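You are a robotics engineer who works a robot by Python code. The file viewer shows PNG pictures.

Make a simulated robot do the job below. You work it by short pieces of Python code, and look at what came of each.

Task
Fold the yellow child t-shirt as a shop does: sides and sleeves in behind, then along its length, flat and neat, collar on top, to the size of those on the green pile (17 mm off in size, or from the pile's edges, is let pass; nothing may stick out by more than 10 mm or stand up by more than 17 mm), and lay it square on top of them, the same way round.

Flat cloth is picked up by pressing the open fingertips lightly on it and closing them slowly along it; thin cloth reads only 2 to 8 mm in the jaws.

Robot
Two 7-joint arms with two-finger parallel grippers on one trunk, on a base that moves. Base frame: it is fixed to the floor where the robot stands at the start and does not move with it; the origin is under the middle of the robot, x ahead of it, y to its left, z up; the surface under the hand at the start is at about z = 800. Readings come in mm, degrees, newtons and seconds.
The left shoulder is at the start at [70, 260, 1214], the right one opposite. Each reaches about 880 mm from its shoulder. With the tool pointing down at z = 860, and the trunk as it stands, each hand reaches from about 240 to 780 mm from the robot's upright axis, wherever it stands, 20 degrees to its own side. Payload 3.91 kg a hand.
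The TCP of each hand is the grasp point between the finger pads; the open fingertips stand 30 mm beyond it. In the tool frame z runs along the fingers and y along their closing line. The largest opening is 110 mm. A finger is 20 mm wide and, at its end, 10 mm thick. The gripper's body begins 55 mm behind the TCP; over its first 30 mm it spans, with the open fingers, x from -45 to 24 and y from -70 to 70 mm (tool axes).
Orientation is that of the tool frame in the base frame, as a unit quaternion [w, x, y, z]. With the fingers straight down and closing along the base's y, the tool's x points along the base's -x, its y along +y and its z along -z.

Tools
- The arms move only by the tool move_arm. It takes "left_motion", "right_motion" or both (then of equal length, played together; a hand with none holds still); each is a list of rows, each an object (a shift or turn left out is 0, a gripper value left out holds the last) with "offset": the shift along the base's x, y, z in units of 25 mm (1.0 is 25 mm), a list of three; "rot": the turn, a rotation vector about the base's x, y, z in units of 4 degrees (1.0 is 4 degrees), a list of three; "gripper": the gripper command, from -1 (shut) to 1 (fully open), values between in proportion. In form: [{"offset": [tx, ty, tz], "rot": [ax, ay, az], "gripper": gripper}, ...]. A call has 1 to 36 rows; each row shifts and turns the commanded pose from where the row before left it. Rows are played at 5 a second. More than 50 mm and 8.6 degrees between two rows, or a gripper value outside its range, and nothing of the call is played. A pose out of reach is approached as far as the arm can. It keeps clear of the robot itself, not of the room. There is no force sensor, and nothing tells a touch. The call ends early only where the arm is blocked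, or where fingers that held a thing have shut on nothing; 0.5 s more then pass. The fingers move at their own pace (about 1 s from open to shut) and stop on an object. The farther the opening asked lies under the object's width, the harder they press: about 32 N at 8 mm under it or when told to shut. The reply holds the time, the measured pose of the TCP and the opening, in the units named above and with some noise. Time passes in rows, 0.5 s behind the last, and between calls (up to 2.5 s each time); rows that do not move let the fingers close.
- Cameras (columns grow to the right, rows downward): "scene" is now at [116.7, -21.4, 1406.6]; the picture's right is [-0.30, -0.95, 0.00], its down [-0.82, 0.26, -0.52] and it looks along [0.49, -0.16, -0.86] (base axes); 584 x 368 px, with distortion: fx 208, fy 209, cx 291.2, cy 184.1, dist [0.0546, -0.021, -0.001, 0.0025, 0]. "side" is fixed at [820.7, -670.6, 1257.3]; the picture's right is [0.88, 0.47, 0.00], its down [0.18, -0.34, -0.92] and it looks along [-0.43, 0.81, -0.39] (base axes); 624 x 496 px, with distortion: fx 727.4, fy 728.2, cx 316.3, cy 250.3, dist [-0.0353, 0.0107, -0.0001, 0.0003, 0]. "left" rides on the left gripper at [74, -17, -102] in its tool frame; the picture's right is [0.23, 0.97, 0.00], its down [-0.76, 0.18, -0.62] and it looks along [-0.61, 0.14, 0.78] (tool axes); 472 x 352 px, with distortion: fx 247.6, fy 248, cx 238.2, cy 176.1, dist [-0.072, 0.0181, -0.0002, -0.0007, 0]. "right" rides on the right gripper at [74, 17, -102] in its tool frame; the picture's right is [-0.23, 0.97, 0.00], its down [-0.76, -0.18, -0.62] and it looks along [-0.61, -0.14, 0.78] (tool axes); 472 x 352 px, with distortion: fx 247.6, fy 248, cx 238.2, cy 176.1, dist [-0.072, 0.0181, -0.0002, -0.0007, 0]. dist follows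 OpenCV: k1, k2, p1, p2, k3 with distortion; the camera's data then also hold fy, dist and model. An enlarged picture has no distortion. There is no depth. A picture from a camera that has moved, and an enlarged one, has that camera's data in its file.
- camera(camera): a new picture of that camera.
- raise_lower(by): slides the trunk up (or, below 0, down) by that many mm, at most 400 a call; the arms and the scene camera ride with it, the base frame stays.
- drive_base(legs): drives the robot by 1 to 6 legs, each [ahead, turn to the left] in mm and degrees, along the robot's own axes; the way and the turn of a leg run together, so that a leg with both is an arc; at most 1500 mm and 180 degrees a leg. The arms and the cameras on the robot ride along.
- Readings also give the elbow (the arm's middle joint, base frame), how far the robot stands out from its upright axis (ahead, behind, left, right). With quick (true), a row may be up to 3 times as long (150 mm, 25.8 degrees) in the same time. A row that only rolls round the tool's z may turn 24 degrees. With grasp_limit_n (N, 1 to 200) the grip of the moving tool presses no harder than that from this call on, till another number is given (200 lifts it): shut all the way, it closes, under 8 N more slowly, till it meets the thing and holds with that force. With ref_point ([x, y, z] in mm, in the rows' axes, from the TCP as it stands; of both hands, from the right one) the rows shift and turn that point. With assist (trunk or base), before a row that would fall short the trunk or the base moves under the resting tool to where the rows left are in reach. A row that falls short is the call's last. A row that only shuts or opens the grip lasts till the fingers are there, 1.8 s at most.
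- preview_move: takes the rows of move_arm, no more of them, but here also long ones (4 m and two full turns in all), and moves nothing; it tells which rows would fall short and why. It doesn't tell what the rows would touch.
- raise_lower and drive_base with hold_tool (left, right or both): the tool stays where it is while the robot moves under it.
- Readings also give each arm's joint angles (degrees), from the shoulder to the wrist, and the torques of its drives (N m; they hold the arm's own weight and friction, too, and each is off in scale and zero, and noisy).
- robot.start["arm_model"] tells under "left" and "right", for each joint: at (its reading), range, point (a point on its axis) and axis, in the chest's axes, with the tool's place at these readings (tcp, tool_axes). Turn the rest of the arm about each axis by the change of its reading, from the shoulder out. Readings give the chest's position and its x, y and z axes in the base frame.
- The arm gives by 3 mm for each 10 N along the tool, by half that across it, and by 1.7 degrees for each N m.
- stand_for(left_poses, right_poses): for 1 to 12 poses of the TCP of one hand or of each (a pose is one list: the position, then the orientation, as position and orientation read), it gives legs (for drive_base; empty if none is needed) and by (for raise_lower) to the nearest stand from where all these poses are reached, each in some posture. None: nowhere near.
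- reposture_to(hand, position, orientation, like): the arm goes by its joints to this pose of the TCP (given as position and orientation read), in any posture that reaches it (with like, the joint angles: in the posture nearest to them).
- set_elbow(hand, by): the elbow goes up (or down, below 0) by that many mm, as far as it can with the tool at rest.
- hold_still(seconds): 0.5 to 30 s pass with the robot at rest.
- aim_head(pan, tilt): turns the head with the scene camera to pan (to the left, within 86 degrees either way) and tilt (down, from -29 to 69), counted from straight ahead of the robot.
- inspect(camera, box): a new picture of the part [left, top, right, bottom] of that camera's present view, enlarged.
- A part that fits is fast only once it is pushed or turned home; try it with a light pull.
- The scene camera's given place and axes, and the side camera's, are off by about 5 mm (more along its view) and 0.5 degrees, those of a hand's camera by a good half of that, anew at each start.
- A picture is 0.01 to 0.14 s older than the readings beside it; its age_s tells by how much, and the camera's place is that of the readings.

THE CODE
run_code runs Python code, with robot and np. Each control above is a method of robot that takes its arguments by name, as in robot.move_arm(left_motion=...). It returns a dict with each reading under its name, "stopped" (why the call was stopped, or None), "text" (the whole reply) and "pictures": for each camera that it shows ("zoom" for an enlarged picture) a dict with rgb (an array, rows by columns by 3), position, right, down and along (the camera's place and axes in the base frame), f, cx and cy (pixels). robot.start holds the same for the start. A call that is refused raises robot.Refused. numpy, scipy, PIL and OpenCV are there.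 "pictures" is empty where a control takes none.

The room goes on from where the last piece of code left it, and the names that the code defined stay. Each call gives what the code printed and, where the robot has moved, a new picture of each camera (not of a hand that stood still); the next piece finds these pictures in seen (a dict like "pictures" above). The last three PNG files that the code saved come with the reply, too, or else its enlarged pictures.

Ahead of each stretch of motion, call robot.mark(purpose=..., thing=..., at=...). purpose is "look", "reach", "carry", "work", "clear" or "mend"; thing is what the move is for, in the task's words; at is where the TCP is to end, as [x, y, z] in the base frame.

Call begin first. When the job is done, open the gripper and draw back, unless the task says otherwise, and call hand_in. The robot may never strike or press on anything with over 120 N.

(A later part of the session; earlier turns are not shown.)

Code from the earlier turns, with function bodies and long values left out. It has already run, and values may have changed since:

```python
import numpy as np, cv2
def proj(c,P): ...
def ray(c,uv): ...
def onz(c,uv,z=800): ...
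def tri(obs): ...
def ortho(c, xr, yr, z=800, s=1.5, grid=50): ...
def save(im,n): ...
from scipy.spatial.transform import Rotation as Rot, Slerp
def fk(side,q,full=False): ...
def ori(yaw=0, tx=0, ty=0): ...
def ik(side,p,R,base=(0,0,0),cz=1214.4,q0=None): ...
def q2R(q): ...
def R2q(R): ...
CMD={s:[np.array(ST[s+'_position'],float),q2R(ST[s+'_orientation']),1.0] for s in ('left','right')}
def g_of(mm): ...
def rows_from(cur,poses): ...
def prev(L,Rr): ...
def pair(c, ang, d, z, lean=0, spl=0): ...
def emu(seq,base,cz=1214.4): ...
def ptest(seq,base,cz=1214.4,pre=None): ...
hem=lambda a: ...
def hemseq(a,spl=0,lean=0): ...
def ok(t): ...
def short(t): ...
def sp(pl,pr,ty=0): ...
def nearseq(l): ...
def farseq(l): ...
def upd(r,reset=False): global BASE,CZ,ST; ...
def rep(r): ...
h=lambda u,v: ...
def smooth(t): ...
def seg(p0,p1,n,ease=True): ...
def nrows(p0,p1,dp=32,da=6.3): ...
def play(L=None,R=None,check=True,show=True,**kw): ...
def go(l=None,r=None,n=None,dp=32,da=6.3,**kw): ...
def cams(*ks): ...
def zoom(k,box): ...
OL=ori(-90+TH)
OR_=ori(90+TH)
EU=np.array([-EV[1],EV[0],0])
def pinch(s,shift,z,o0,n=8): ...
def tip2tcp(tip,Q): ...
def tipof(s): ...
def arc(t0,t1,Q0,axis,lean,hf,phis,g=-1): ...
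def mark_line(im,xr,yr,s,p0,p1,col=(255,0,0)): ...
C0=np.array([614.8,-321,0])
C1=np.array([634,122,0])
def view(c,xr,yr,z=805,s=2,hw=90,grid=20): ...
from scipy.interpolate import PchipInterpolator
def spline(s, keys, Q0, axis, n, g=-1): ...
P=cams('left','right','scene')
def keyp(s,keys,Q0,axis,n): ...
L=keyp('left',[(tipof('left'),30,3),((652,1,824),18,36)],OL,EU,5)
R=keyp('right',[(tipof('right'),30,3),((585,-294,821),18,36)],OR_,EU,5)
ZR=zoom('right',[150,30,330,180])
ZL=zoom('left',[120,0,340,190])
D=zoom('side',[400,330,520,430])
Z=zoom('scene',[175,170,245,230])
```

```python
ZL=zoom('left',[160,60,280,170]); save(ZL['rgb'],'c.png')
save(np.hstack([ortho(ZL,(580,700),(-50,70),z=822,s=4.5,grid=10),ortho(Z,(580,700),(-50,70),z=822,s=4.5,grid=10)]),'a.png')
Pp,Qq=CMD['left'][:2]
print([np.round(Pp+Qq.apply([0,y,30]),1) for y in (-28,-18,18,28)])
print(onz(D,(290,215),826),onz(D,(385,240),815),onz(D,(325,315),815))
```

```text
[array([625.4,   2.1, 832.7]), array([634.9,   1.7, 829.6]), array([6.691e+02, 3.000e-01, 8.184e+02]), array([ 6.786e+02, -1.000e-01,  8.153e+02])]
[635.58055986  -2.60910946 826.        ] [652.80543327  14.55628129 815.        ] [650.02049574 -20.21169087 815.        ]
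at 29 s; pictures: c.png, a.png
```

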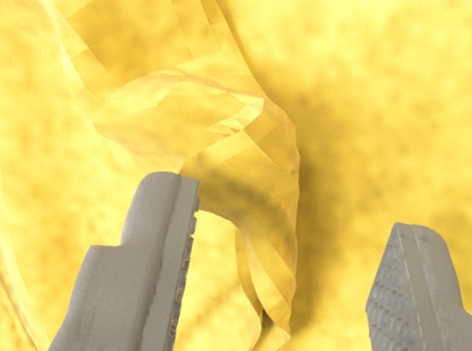

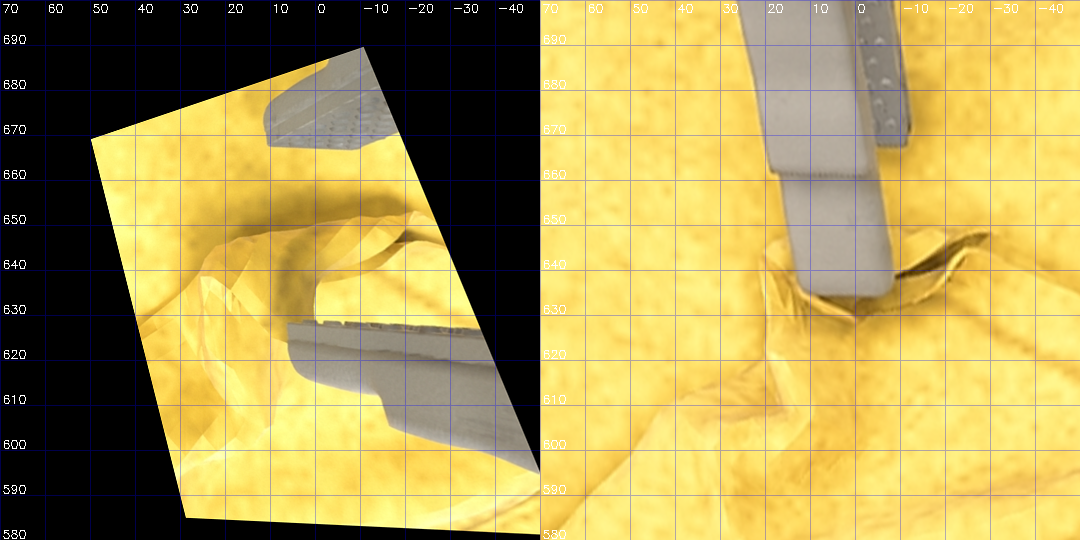

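```python
robot.mark(purpose='work',thing='smooth the near sleeve of the yellow t-shirt flat',at=[720,10,900])
L=keyp('left',[(tipof('left'),18,36),((635,0,829),4,46),((636,0,817),0,46),((665,3,815),0,46),((692,6,814),0,46),((714,9,817),0,46),((724,10,870),0,46)],OL,EU,18)
R=keyp('right',[(tipof('right'),18,36),((600,-294,850),8,36),((625,-296,870),0,34)],OR_,EU,8); R=R+[R[-1]]*10
r=play(L,R)
Z=zoom('scene',[150,125,330,245]); P=cams('left','right','side')
save(Z['rgb'],'a.png');save(view(Z,(480,920),(-360,160)),'b.png');save(view(P['left'],(480,860),(-160,160)),'c.png')
```

```text
stopped None base [111.7, -76.6, -7.1] cz 1211.5
left [723.5, 9.9, 901.1] dev [-0.5 -0.1  1.1] rotdev [-0.1  0.1  0. ] open 44.4 q [100.0, 12.7, -122.0, 78.0, -62.5, 15.6, 71.2]
right [623.3, -297.0, 900.0] dev [-1.7 -1.   0. ] rotdev [-0.  -0.2  0. ] open 33.2 q [102.9, 16.2, -123.3, 96.0, -59.4, 9.3, 73.8]
at 33 s; pictures: scene, right, left, side, a.png, b.png, c.png
```

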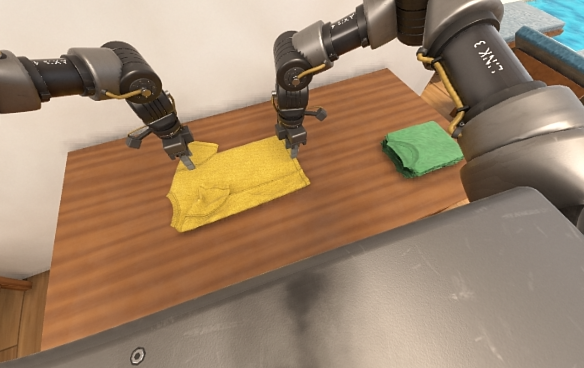

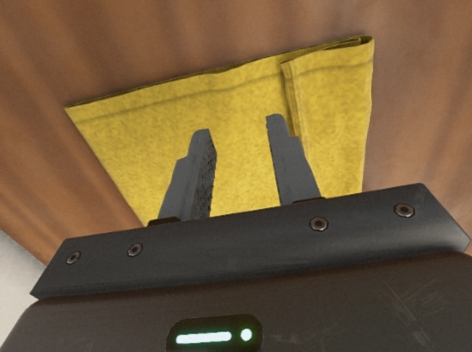

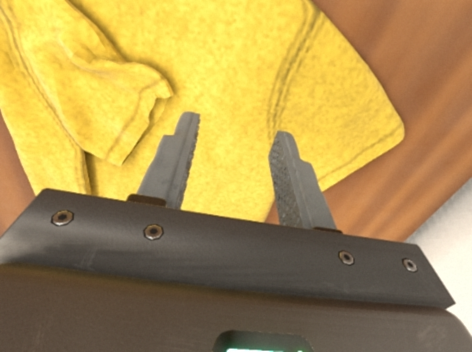

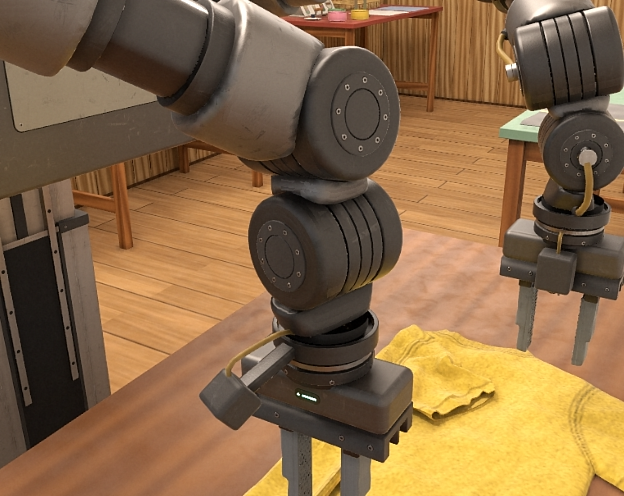

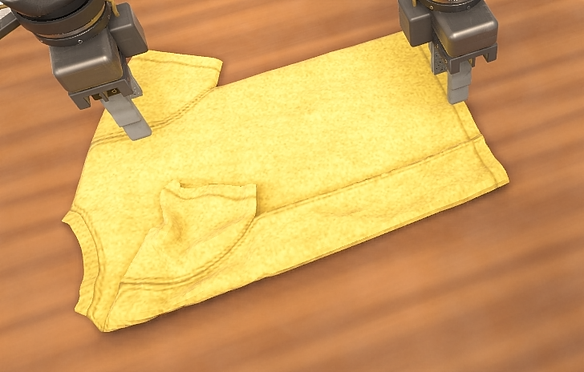

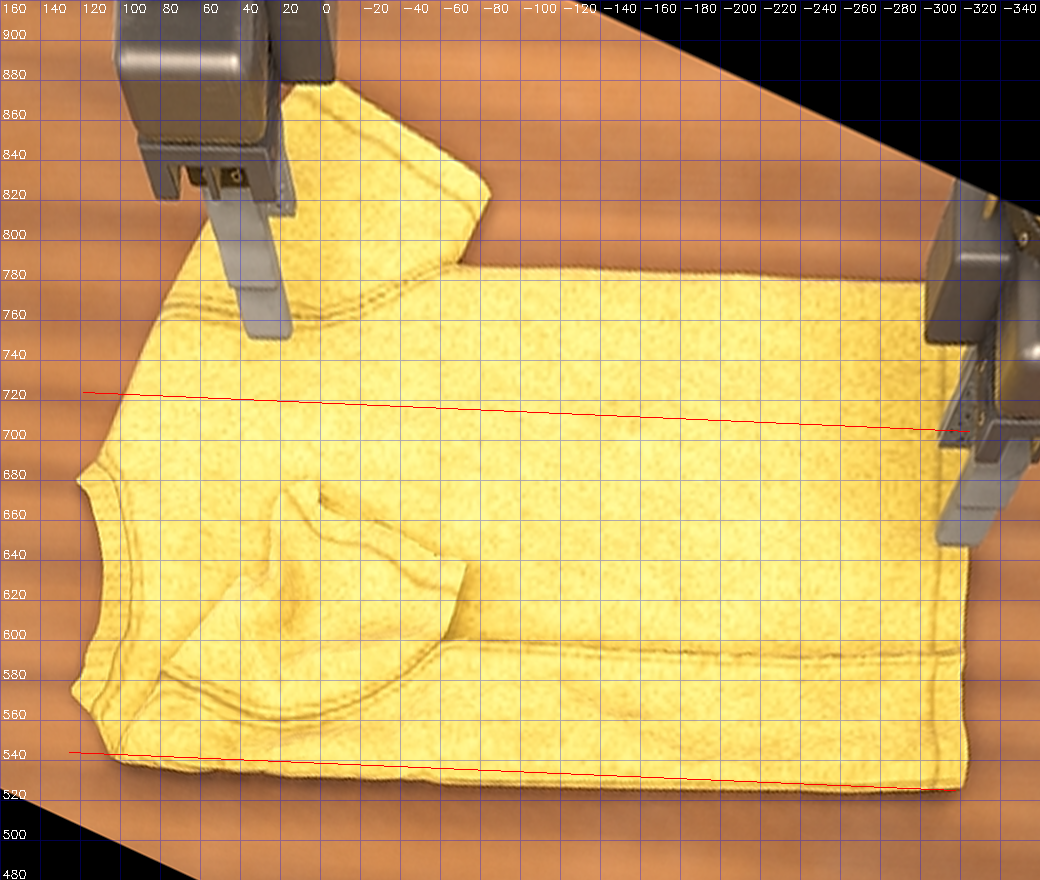

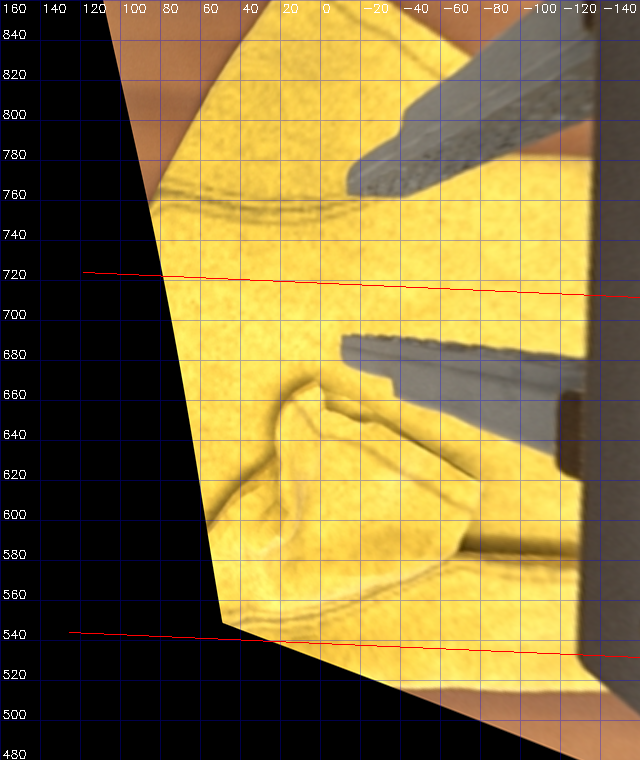

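```python
D=zoom('side',[375,315,515,425]); Zs=zoom('scene',[175,170,245,230]); ZL=zoom('left',[0,0,230,200])
save(D['rgb'],'a.png');save(Zs['rgb'],'b.png');save(ZL['rgb'],'c.png')
```

```text
at 33 s; pictures: a.png, b.png, c.png
```

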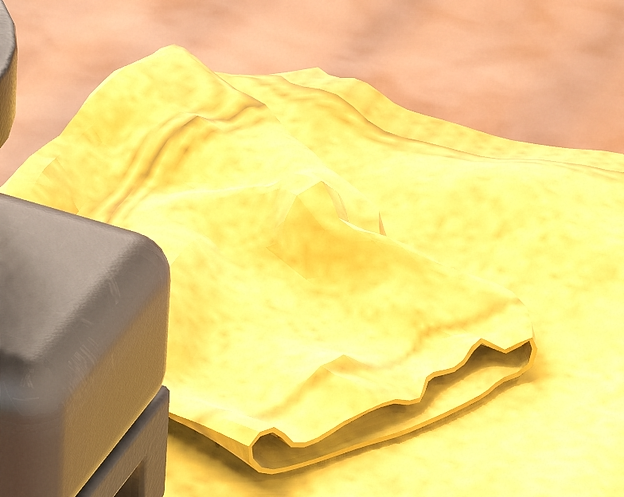

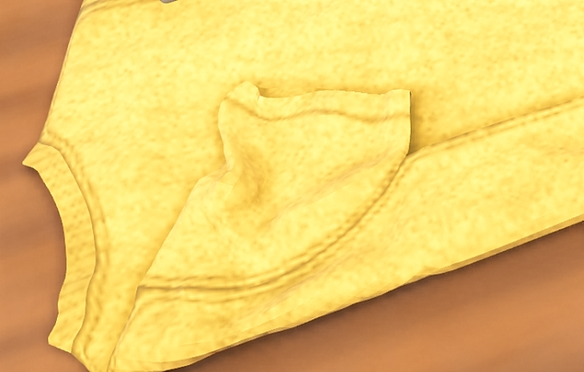

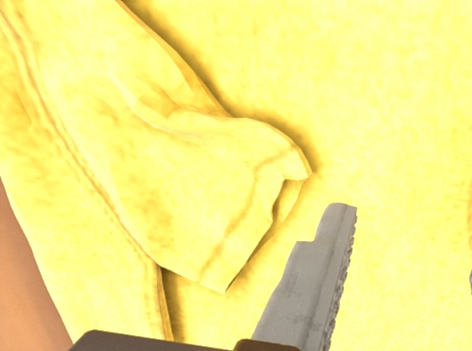

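```python
robot.mark(purpose='work',thing='smooth the near sleeve of the yellow t-shirt flat',at=[715,18,890])
L=keyp('left',[(tipof('left'),0,46),((645,22,858),0,24),((586,30,835),0,16),((584,30,810),0,16),((612,27,808),0,16),((640,24,807.5),0,16),((668,22,807.5),0,16),((696,20,808),0,16),((720,16,830),0,22),((740,5,870),0,34)],OL,EU,27)
r=play(L,None)
D=zoom('side',[375,315,515,425]); Z=zoom('scene',[150,125,330,245])
save(D['rgb'],'a.png');save(view(Z,(480,920),(-360,160)),'b.png')
```

```text
stopped None base [111.8, -76.6, -7.1] cz 1217.7
left [738.6, 4.0, 900.5] dev [-1.4 -1.   0.5] rotdev [-0.3  0.2 -0.1] open 33.9 q [98.4, 10.6, -122.2, 71.9, -62.7, 17.3, 67.9]
right [623.4, -297.0, 899.8] dev [-1.6 -1.  -0.2] rotdev [-0.  -0.2  0. ] open 33.2 q [102.2, 16.1, -123.5, 95.6, -59.0, 8.8, 73.6]
at 39 s; pictures: scene, left, side, a.png, b.png
```

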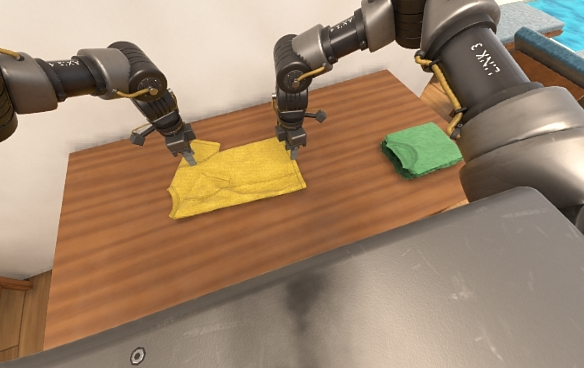

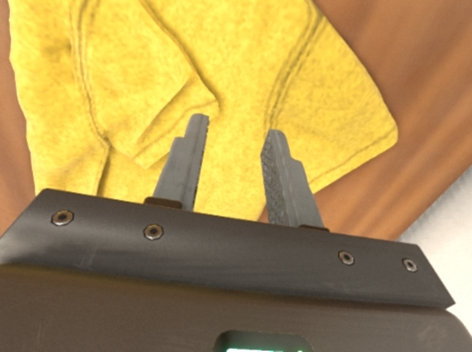

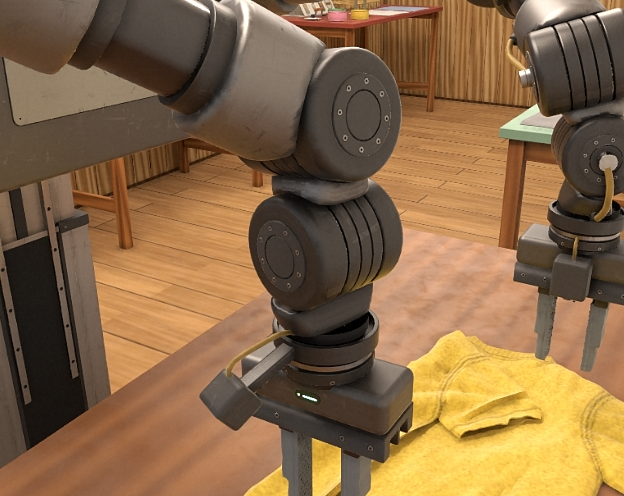

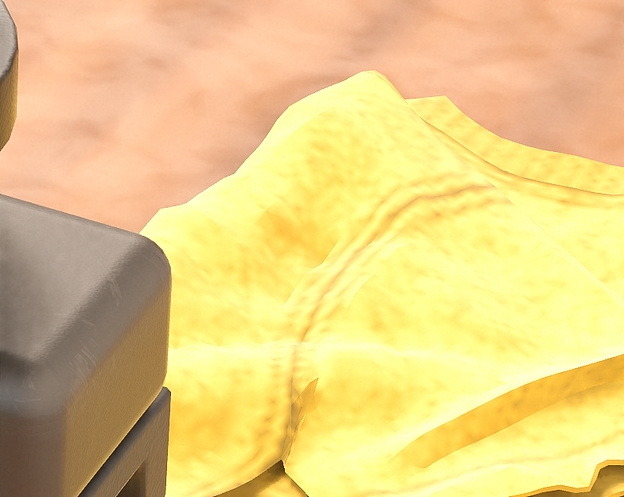

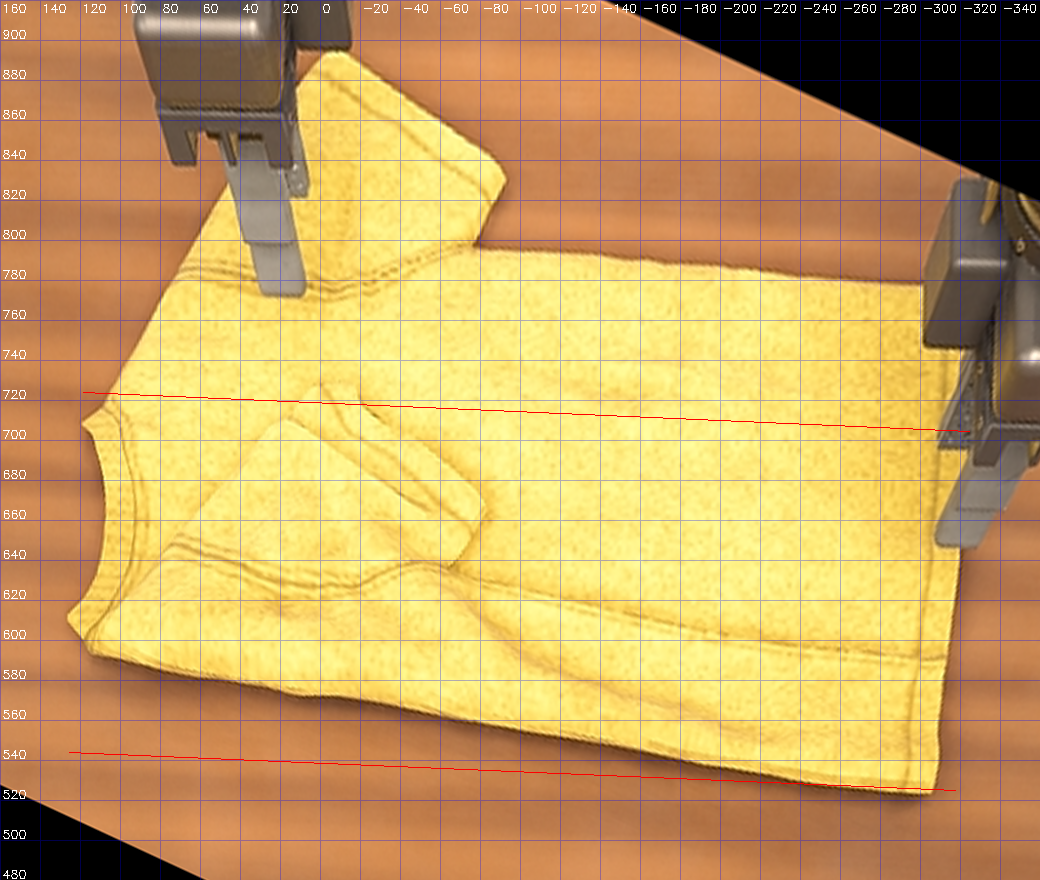

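```python
D=zoom('side',[400,320,624,496]); ZL=zoom('left',[20,0,280,200]); 
save(D['rgb'],'a.png');save(Z['rgb'],'b.png');save(ortho(ZL,(560,780),(-110,110),z=812,s=4,grid=10),'c.png')
```

```text
at 39 s; pictures: a.png, b.png, c.png
```

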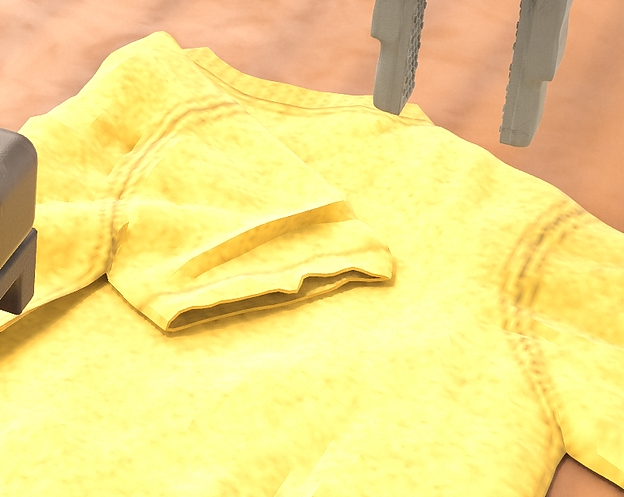

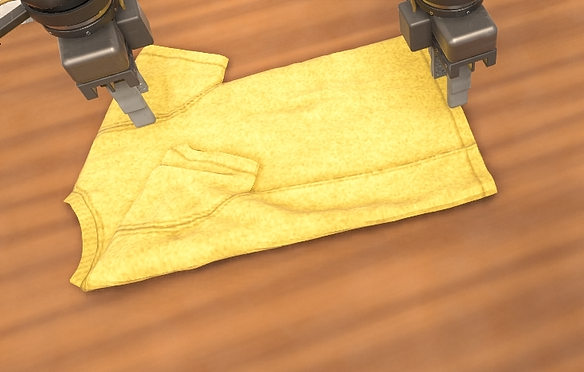

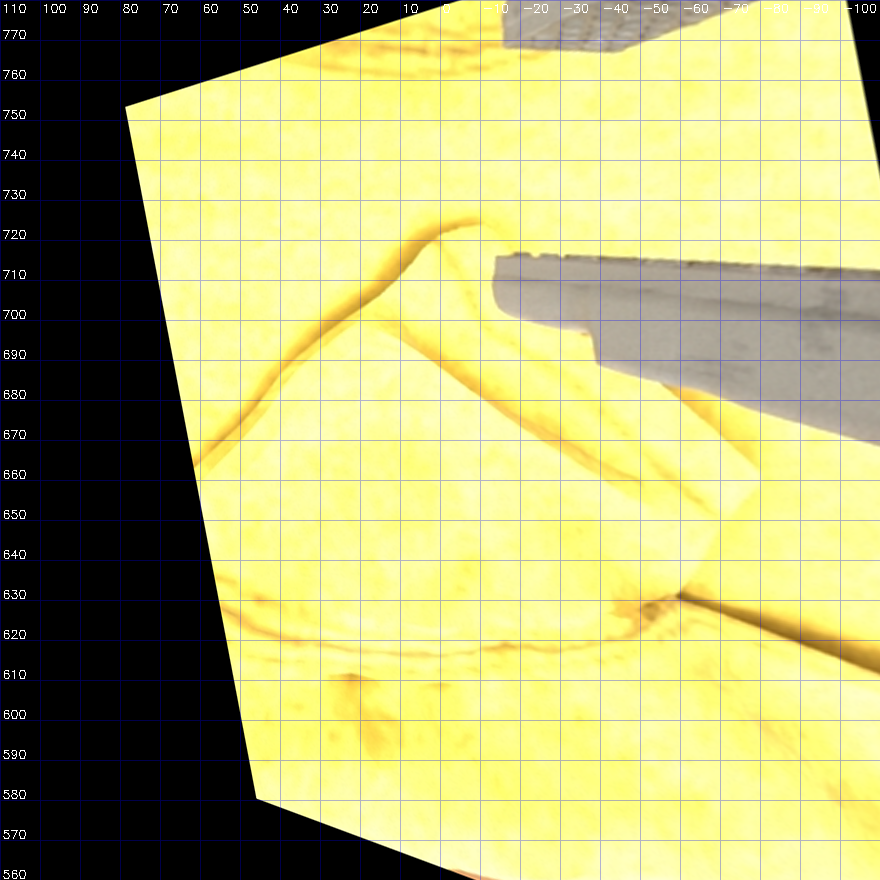

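```python
P=cams('right'); ZR=zoom('right',[40,10,400,220])
save(ortho(ZR,(500,800),(-350,-200),z=806,s=3.5,grid=10),'a.png')
```

```text
at 39 s; pictures: a.png
```

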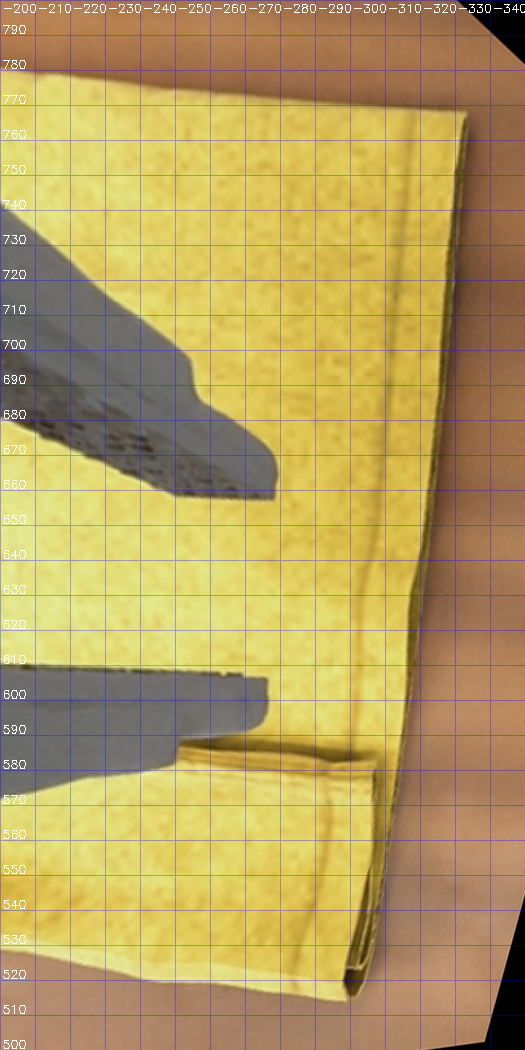

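```python
TH=-6; OL=ori(-90+TH);OR_=ori(90+TH)
EV=np.array([np.cos(np.radians(TH)),np.sin(np.radians(TH)),0]); EU=np.array([-EV[1],EV[0],0])
robot.mark(purpose='mend',thing='near flap of the yellow t-shirt: grip anew to redo the fold',at=[716,-4,837])
def via(s,pts,ns):
    out=[];cur=CMD[s]
    for p,n in zip(pts,ns): out+=seg(cur,p,n,ease=False); cur=p
    return out
L=via('left',[(np.array([717,-4,860.]),OL,g_of(26)),(np.array([717,-4,836.6]),OL,g_of(26))],[3,4])
R=via('right',[(np.array([576,-277,860.]),OR_,g_of(28)),(np.array([576,-277,837.]),OR_,g_of(28))],[3,4])
r=play(L,R)
ZR=zoom('right',[170,70,330,200]); ZL=zoom('left',[160,70,320,200]); D=zoom('side',[470,350,600,450])
save(np.hstack([ZL['rgb'],ZR['rgb']]),'b.png'); save(D['rgb'],'a.png')
```

```text
stopped None base [111.8, -76.6, -7.1] cz 1217.8
left [716.0, -4.1, 837.1] dev [-1.  -0.1  0.5] rotdev [-0.2  0.1  0.2] open 25.9 q [92.0, 9.9, -122.7, 73.0, -59.1, 11.1, 67.0]
right [574.9, -278.1, 836.9] dev [-1.1 -1.1 -0.1] rotdev [ 0.2  0.3 -0.2] open 27.3 q [94.4, 15.7, -123.3, 101.5, -57.6, -1.6, 82.9]
at 41 s; pictures: scene, right, left, side, b.png, a.png
```

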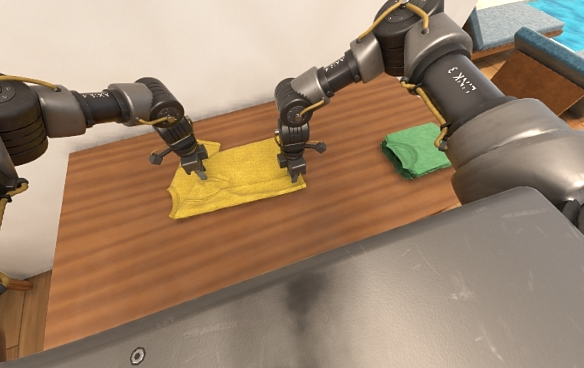

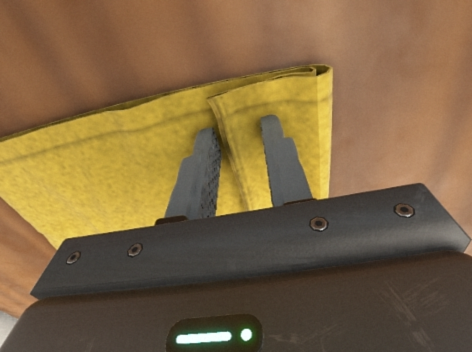

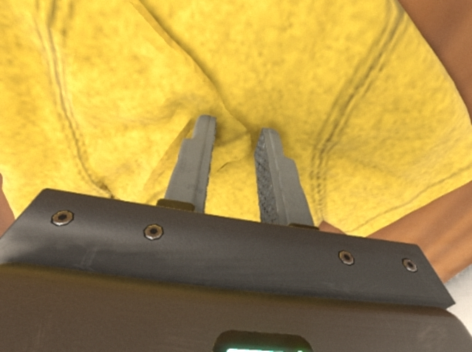

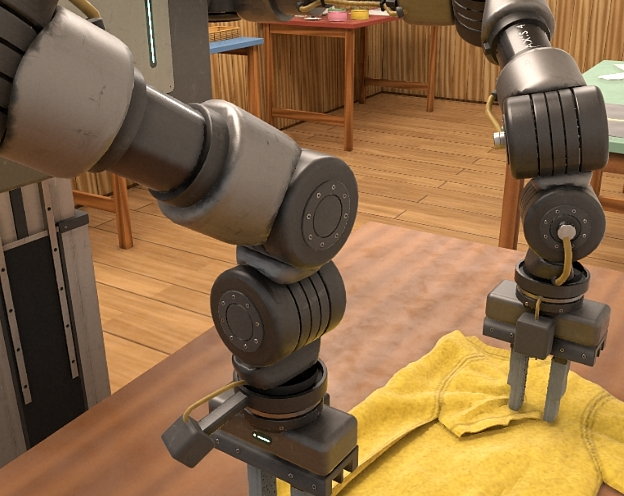

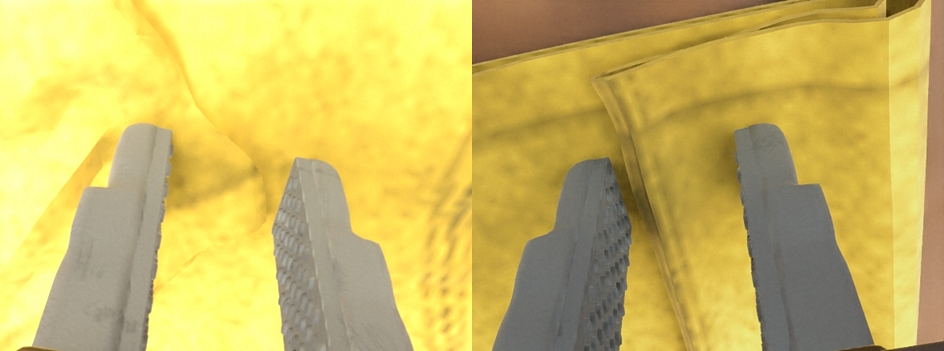

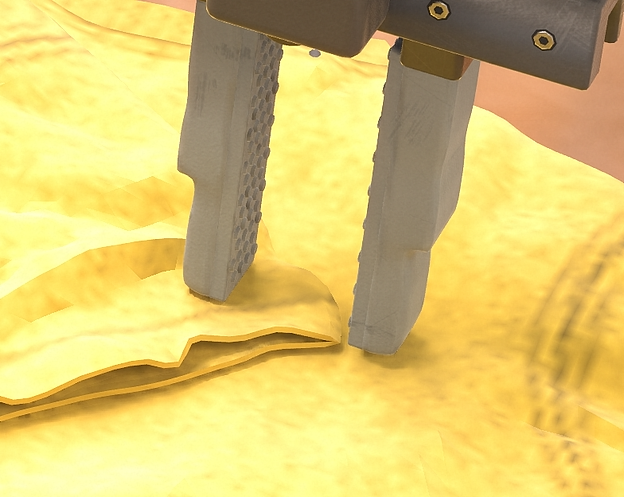

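```python
r=play(pinch('left',EV*6,836.6,26,6),pinch('right',EV*6,837,28,6))
ZR=zoom('right',[170,70,330,200]); ZL=zoom('left',[160,70,320,200]); D=zoom('side',[470,350,600,450])
save(np.hstack([ZL['rgb'],ZR['rgb']]),'b.png'); save(D['rgb'],'a.png')
```

```text
stopped None base [111.8, -76.6, -7.1] cz 1217.8
left [721.6, -4.9, 836.8] dev [-1.4 -0.3  0.2] rotdev [-0.2  0.2 -0.3] open 3.5 q [91.8, 9.2, -123.1, 71.0, -59.0, 12.2, 65.4]
right [580.8, -278.3, 836.8] dev [-1.2 -0.7 -0.2] rotdev [ 0.1  0.1 -0. ] open 3.8 q [94.3, 15.4, -123.2, 100.2, -57.7, -1.2, 82.1]
at 43 s; pictures: scene, right, left, side, b.png, a.png
```

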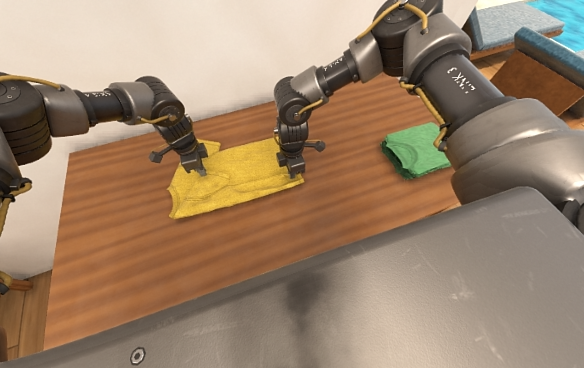

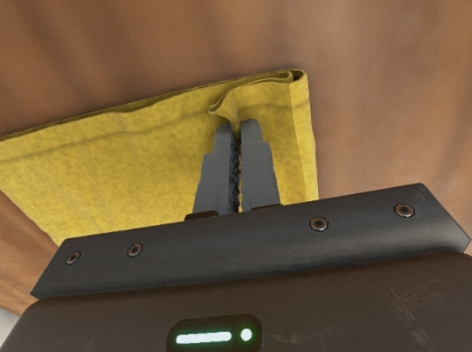

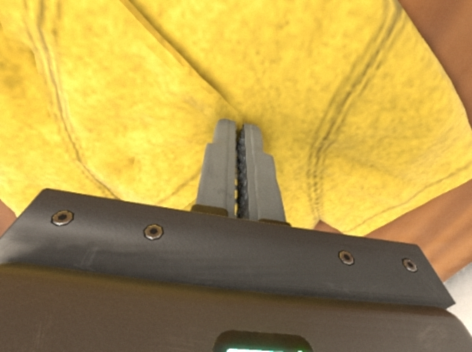

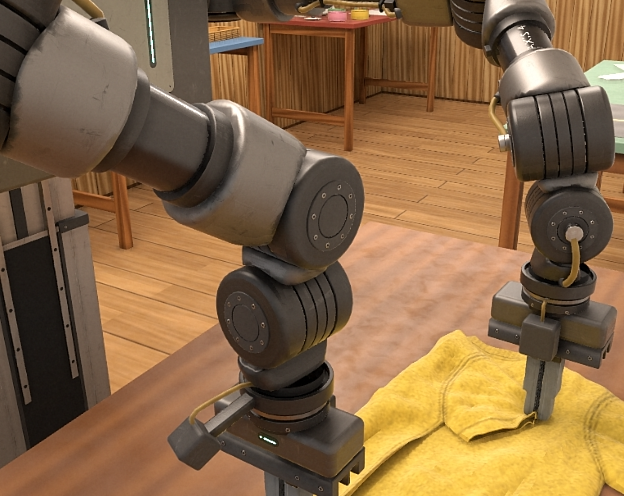

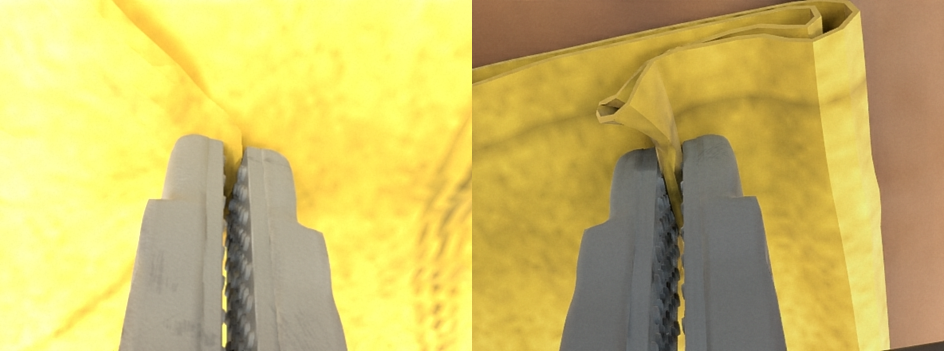

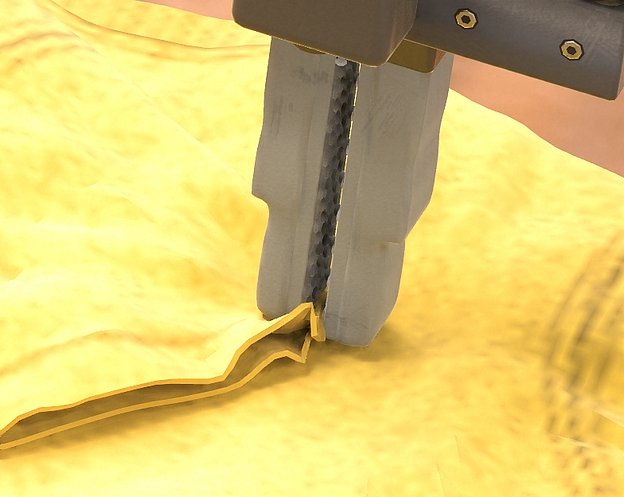

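```python
robot.mark(purpose='mend',thing='near flap of the yellow t-shirt: open it out flat again',at=[388,44,848])
L=keyp('left',[(tipof('left'),0,0),((700,-3,845),0,0),((650,5,895),0,0),((600,12,930),0,0)],OL,EU,8)
R=keyp('right',[(tipof('right'),0,0),((572,-278,822),0,0),((555,-278,842),0,0),((535,-278,855),0,0)],OR_,EU,8)
r=play(L,R)
Z=zoom('scene',[150,125,330,245]); save(Z['rgb'],'a.png')
```

```text
stopped None base [111.7, -76.6, -7.1] cz 1215.2
left [598.4, 11.7, 960.6] dev [-1.6 -0.3  0.6] rotdev [-0.2  0.  -0.3] open 3.5 q [107.6, 19.7, -114.5, 113.0, -66.6, 8.2, 92.3]
right [534.1, -278.7, 884.7] dev [-0.9 -0.7 -0.3] rotdev [ 0.2 -0.  -0.2] open 3.8 q [100.6, 18.3, -121.1, 115.3, -60.7, -2.2, 92.5]
at 46 s; pictures: scene, right, left, side, a.png
```

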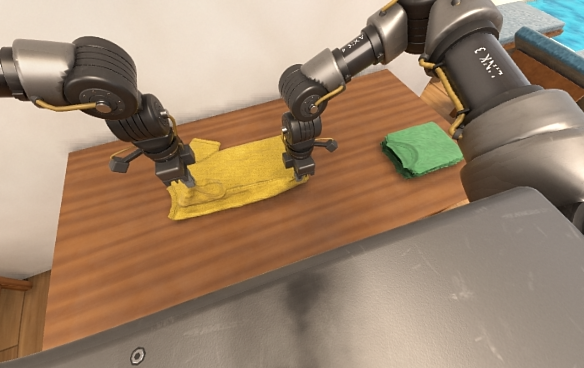

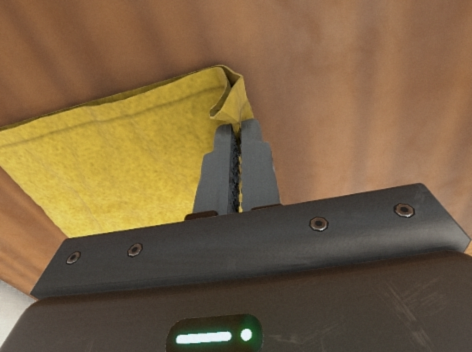

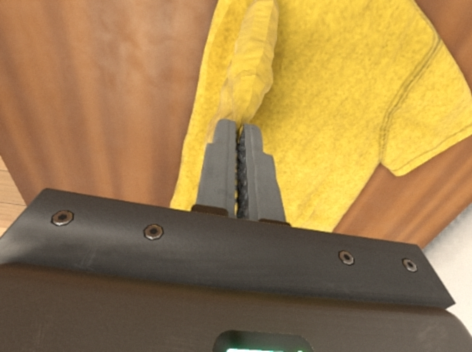

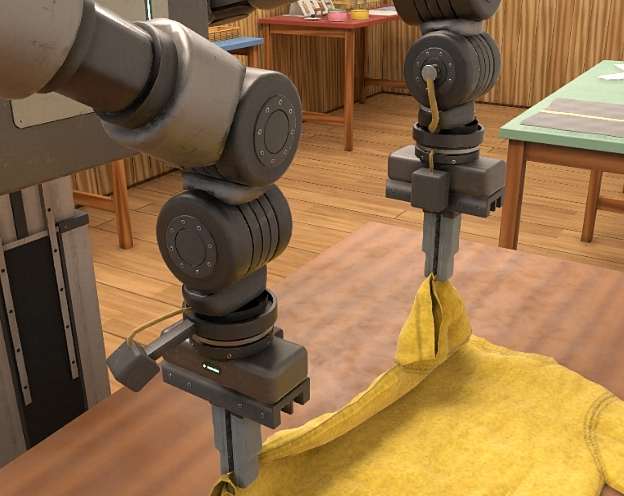

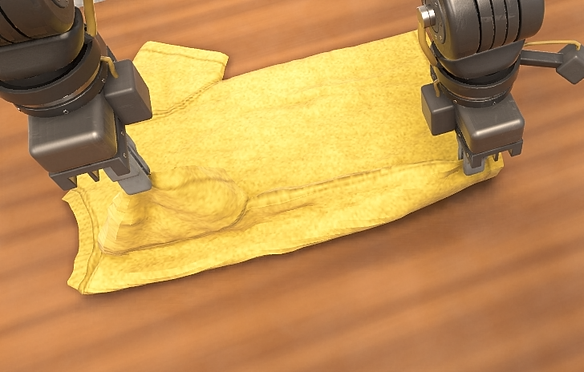

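```python
L=keyp('left',[(tipof('left'),0,0),((535,22,938),0,0),((460,35,895),0,0),((408,42,842),0,0),((386,45,822),0,0)],OL,EU,14)
R=keyp('right',[(tipof('right'),0,0),((503,-279,855),0,0),((472,-280,836),0,0),((454,-280,820),0,0),((444,-280,814),0,0)],OR_,EU,14)
r=play(L,R)
if r:
    Z=zoom('scene',[150,125,340,275]); save(Z['rgb'],'a.png'); save(ortho(Z,(380,920),(-360,160),z=805,s=1.8,grid=20),'b.png')
```

```text
PREVIEW: left hand would fall short: row 11, 13 (row 11: joint 3, 4 at its end (1 is at the shoulder); short by 14.0 mm and 0.0 degrees; the last pose is in reach with the trunk moved by 50.0 mm; with assist the robot looks for a place from which the rows are in reach)
at 46 s; pictures: scene, side
```

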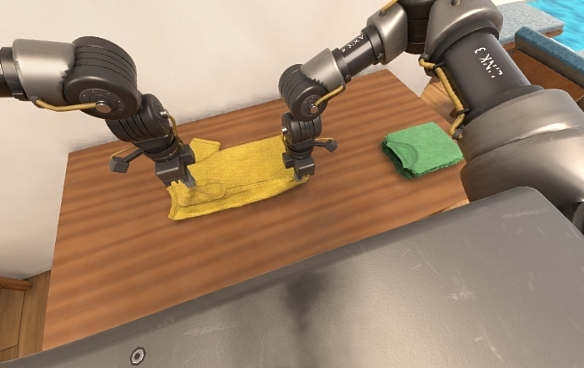

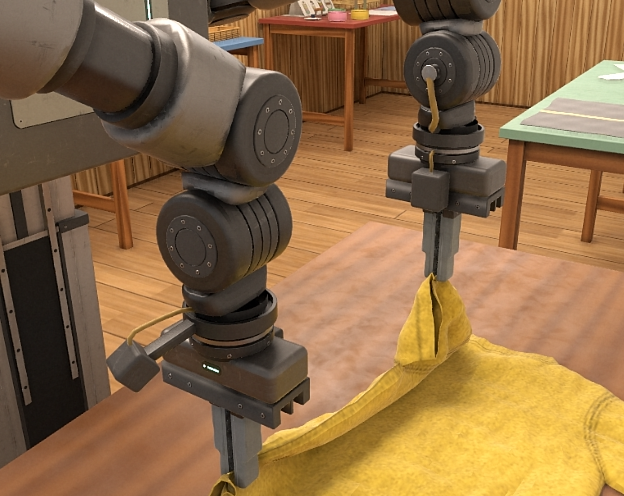

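```python
L=keyp('left',[(tipof('left'),0,0),((535,22,938),2,0),((460,35,895),7,0),((408,42,842),11,0),((386,45,822),13,0)],OL,EU,14)
r=play(L,R)
if r:
    Z=zoom('scene',[150,125,340,275]); save(Z['rgb'],'a.png'); save(ortho(Z,(380,920),(-360,160),z=805,s=1.8,grid=20),'b.png')
```

```text
stopped None base [111.8, -76.6, -7.1] cz 1214.1
left [391.4, 44.3, 852.5] dev [-1.3  0.   1.3] rotdev [-0.4  0.  -0.1] open 3.5 q [89.4, 16.0, -119.4, 138.5, -63.1, -10.8, 117.7]
right [442.7, -280.7, 843.8] dev [-1.3 -0.7 -0.2] rotdev [ 0.  0. -0.] open 3.8 q [94.4, 17.6, -124.5, 130.2, -60.8, -17.2, 105.6]
at 49 s; pictures: scene, right, left, side, a.png, b.png
```

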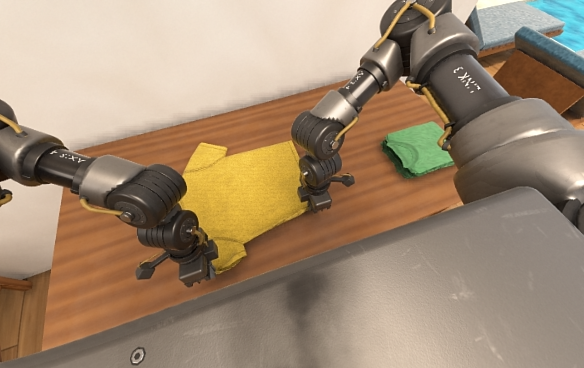

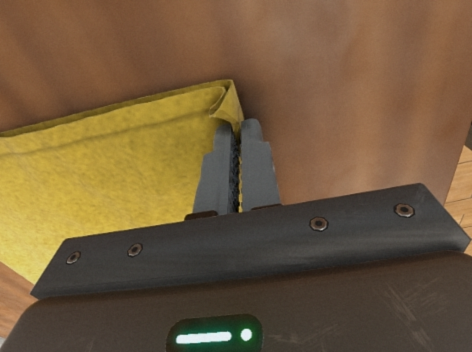

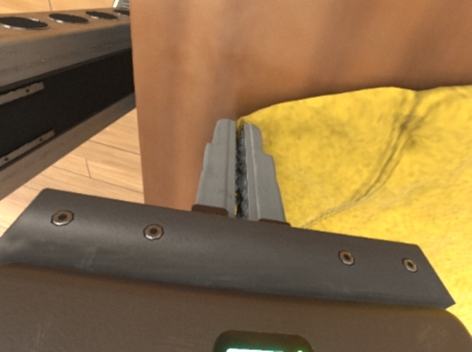

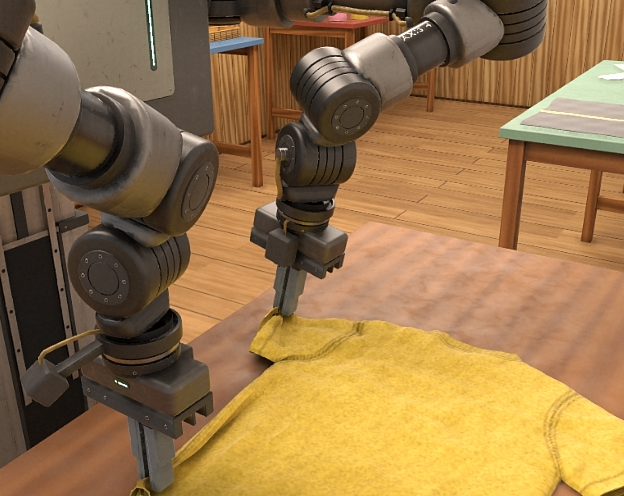

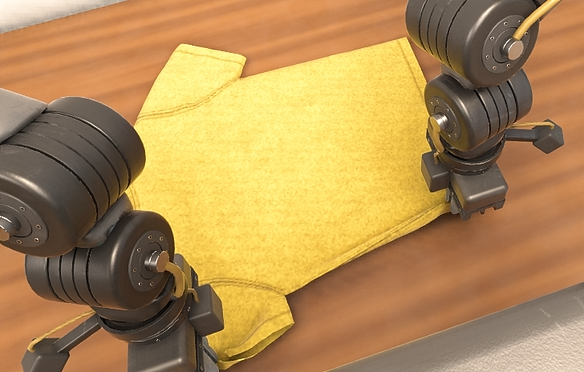

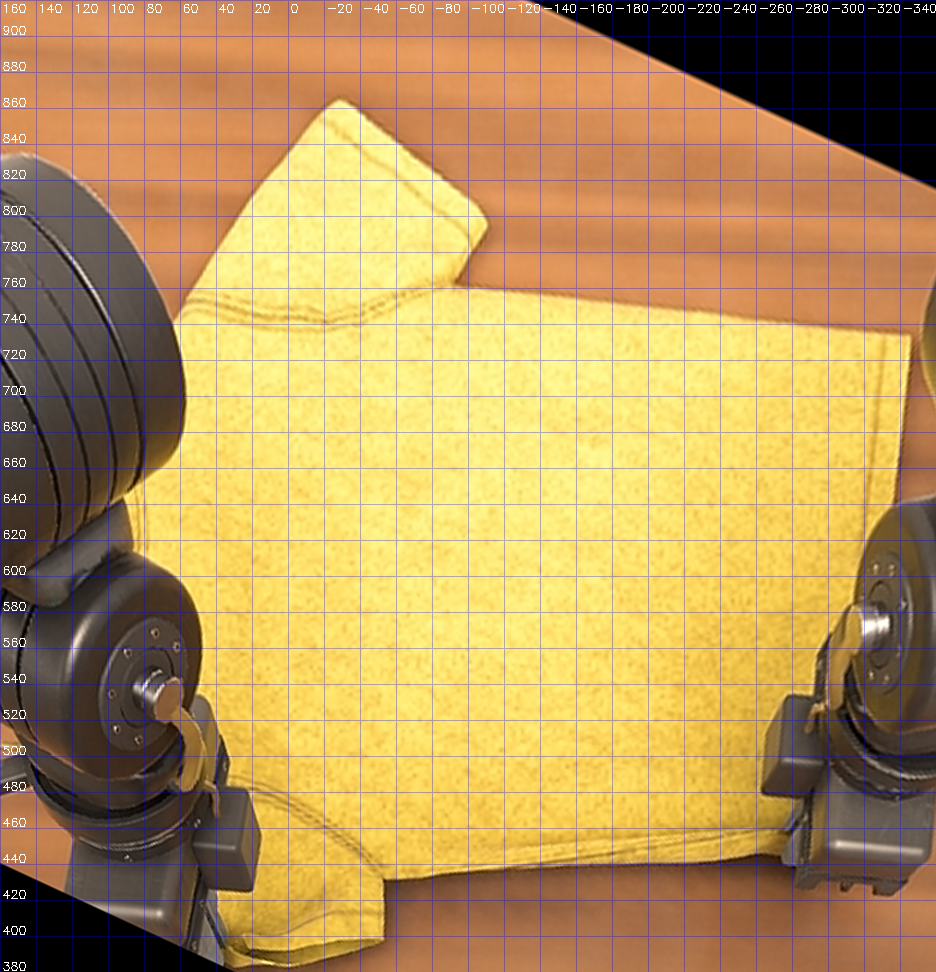

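```python
P=cams('left','right','side','scene')
save(np.hstack([ortho(P['left'],(360,660),(-100,140),z=805,s=2.2,grid=20),ortho(P['right'],(360,660),(-360,-180),z=805,s=2.2,grid=20)]),'a.png')
save(ortho(P['side'],(360,840),(-260,160),z=805,s=2,grid=20),'b.png')
```

```text
at 49 s; pictures: a.png, b.png
```

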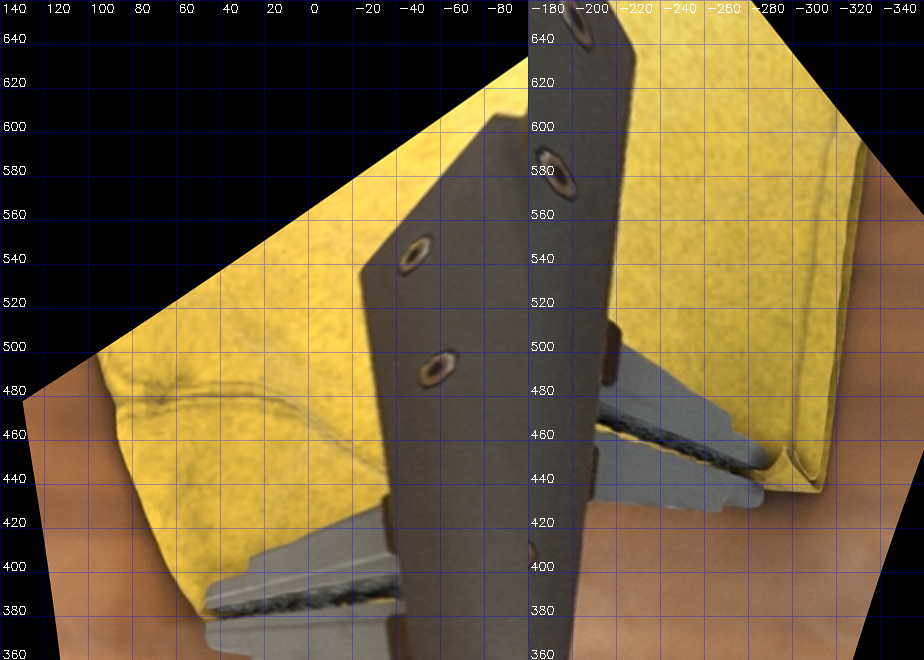

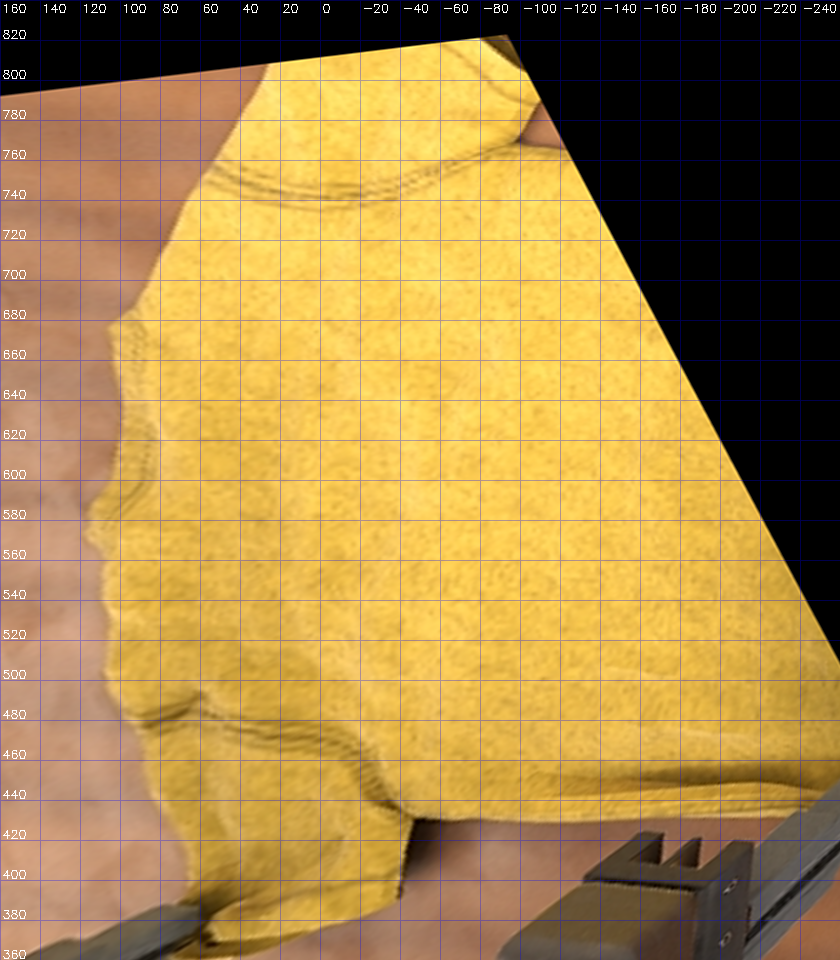

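```python
def setaxis(c0,c1):
    global C0,C1,EU,EV,TH,OL,OR_
    C0=np.array([c0[0],c0[1],0.]);C1=np.array([c1[0],c1[1],0.]); EU=(C1-C0)/np.linalg.norm(C1-C0); EV=np.array([EU[1],-EU[0],0]); TH=np.degrees(np.arctan2(EV[1],EV[0]))
    OL=ori(-90+TH);OR_=ori(90+TH); print('TH',TH)
def W(u,v,z): return C0+EU*u+EV*v+np.array([0,0,z])
def UV(p): d=np.array([p[0],p[1],0])-C0; return np.round([d@EU,d@EV],1)
setaxis((563,-328),(617,106))
print(UV(tipof('left')),UV(tipof('right')))
robot.mark(purpose='work',thing='fold near side and sleeve of the yellow t-shirt in',at=[650,0,850])
L=keyp('left',[(tipof('left'),13,0),(W(343,-184,858),10,0),(W(340,-134,892),8,0),(W(338,-84,905),8,0),(W(337,-29,888),10,0),(W(337,16,855),12,0),(W(337,42,822),12,0)],OL,EU,18)
R=keyp('right',[(tipof('right'),0,0),(W(29,-116,823),1,0),(W(26,-103,831),3,0),(W(24,-89,836),6,0),(W(23,-70,833),9,0),(W(22,-54,824),12,0),(W(22,-44,815),12,0)],OR_,EU,18)
r=play(L,R)
if r:
    Z=zoom('scene',[150,125,340,265]); P=cams('left','right','scene')
    save(Z['rgb'],'a.png');save(view(Z,(440,880),(-360,160)),'b.png')
    save(np.hstack([view(P['left'],(440,760),(-120,150)),view(P['right'],(440,760),(-360,-110))]),'c.png')
```

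```text
TH -7.0925173282730745
[ 348.3 -221.7] [  32.9 -124. ]
stopped None base [111.8, -76.6, -7.1] cz 1214.2
left [651.2, 0.6, 852.5] dev [-1.3  0.1  1.2] rotdev [ 0.  -0.5 -0.3] open 3.5 q [94.6, 11.0, -122.5, 81.7, -63.2, 19.8, 70.7]
right [527.0, -302.3, 844.6] dev [-1.2 -0.8  0.3] rotdev [ 0.3 -0.2  0.2] open 3.8 q [95.9, 19.9, -124.3, 105.3, -58.6, 9.0, 82.6]
at 54 s; pictures: scene, right, left, side, a.png, b.png, c.png
```

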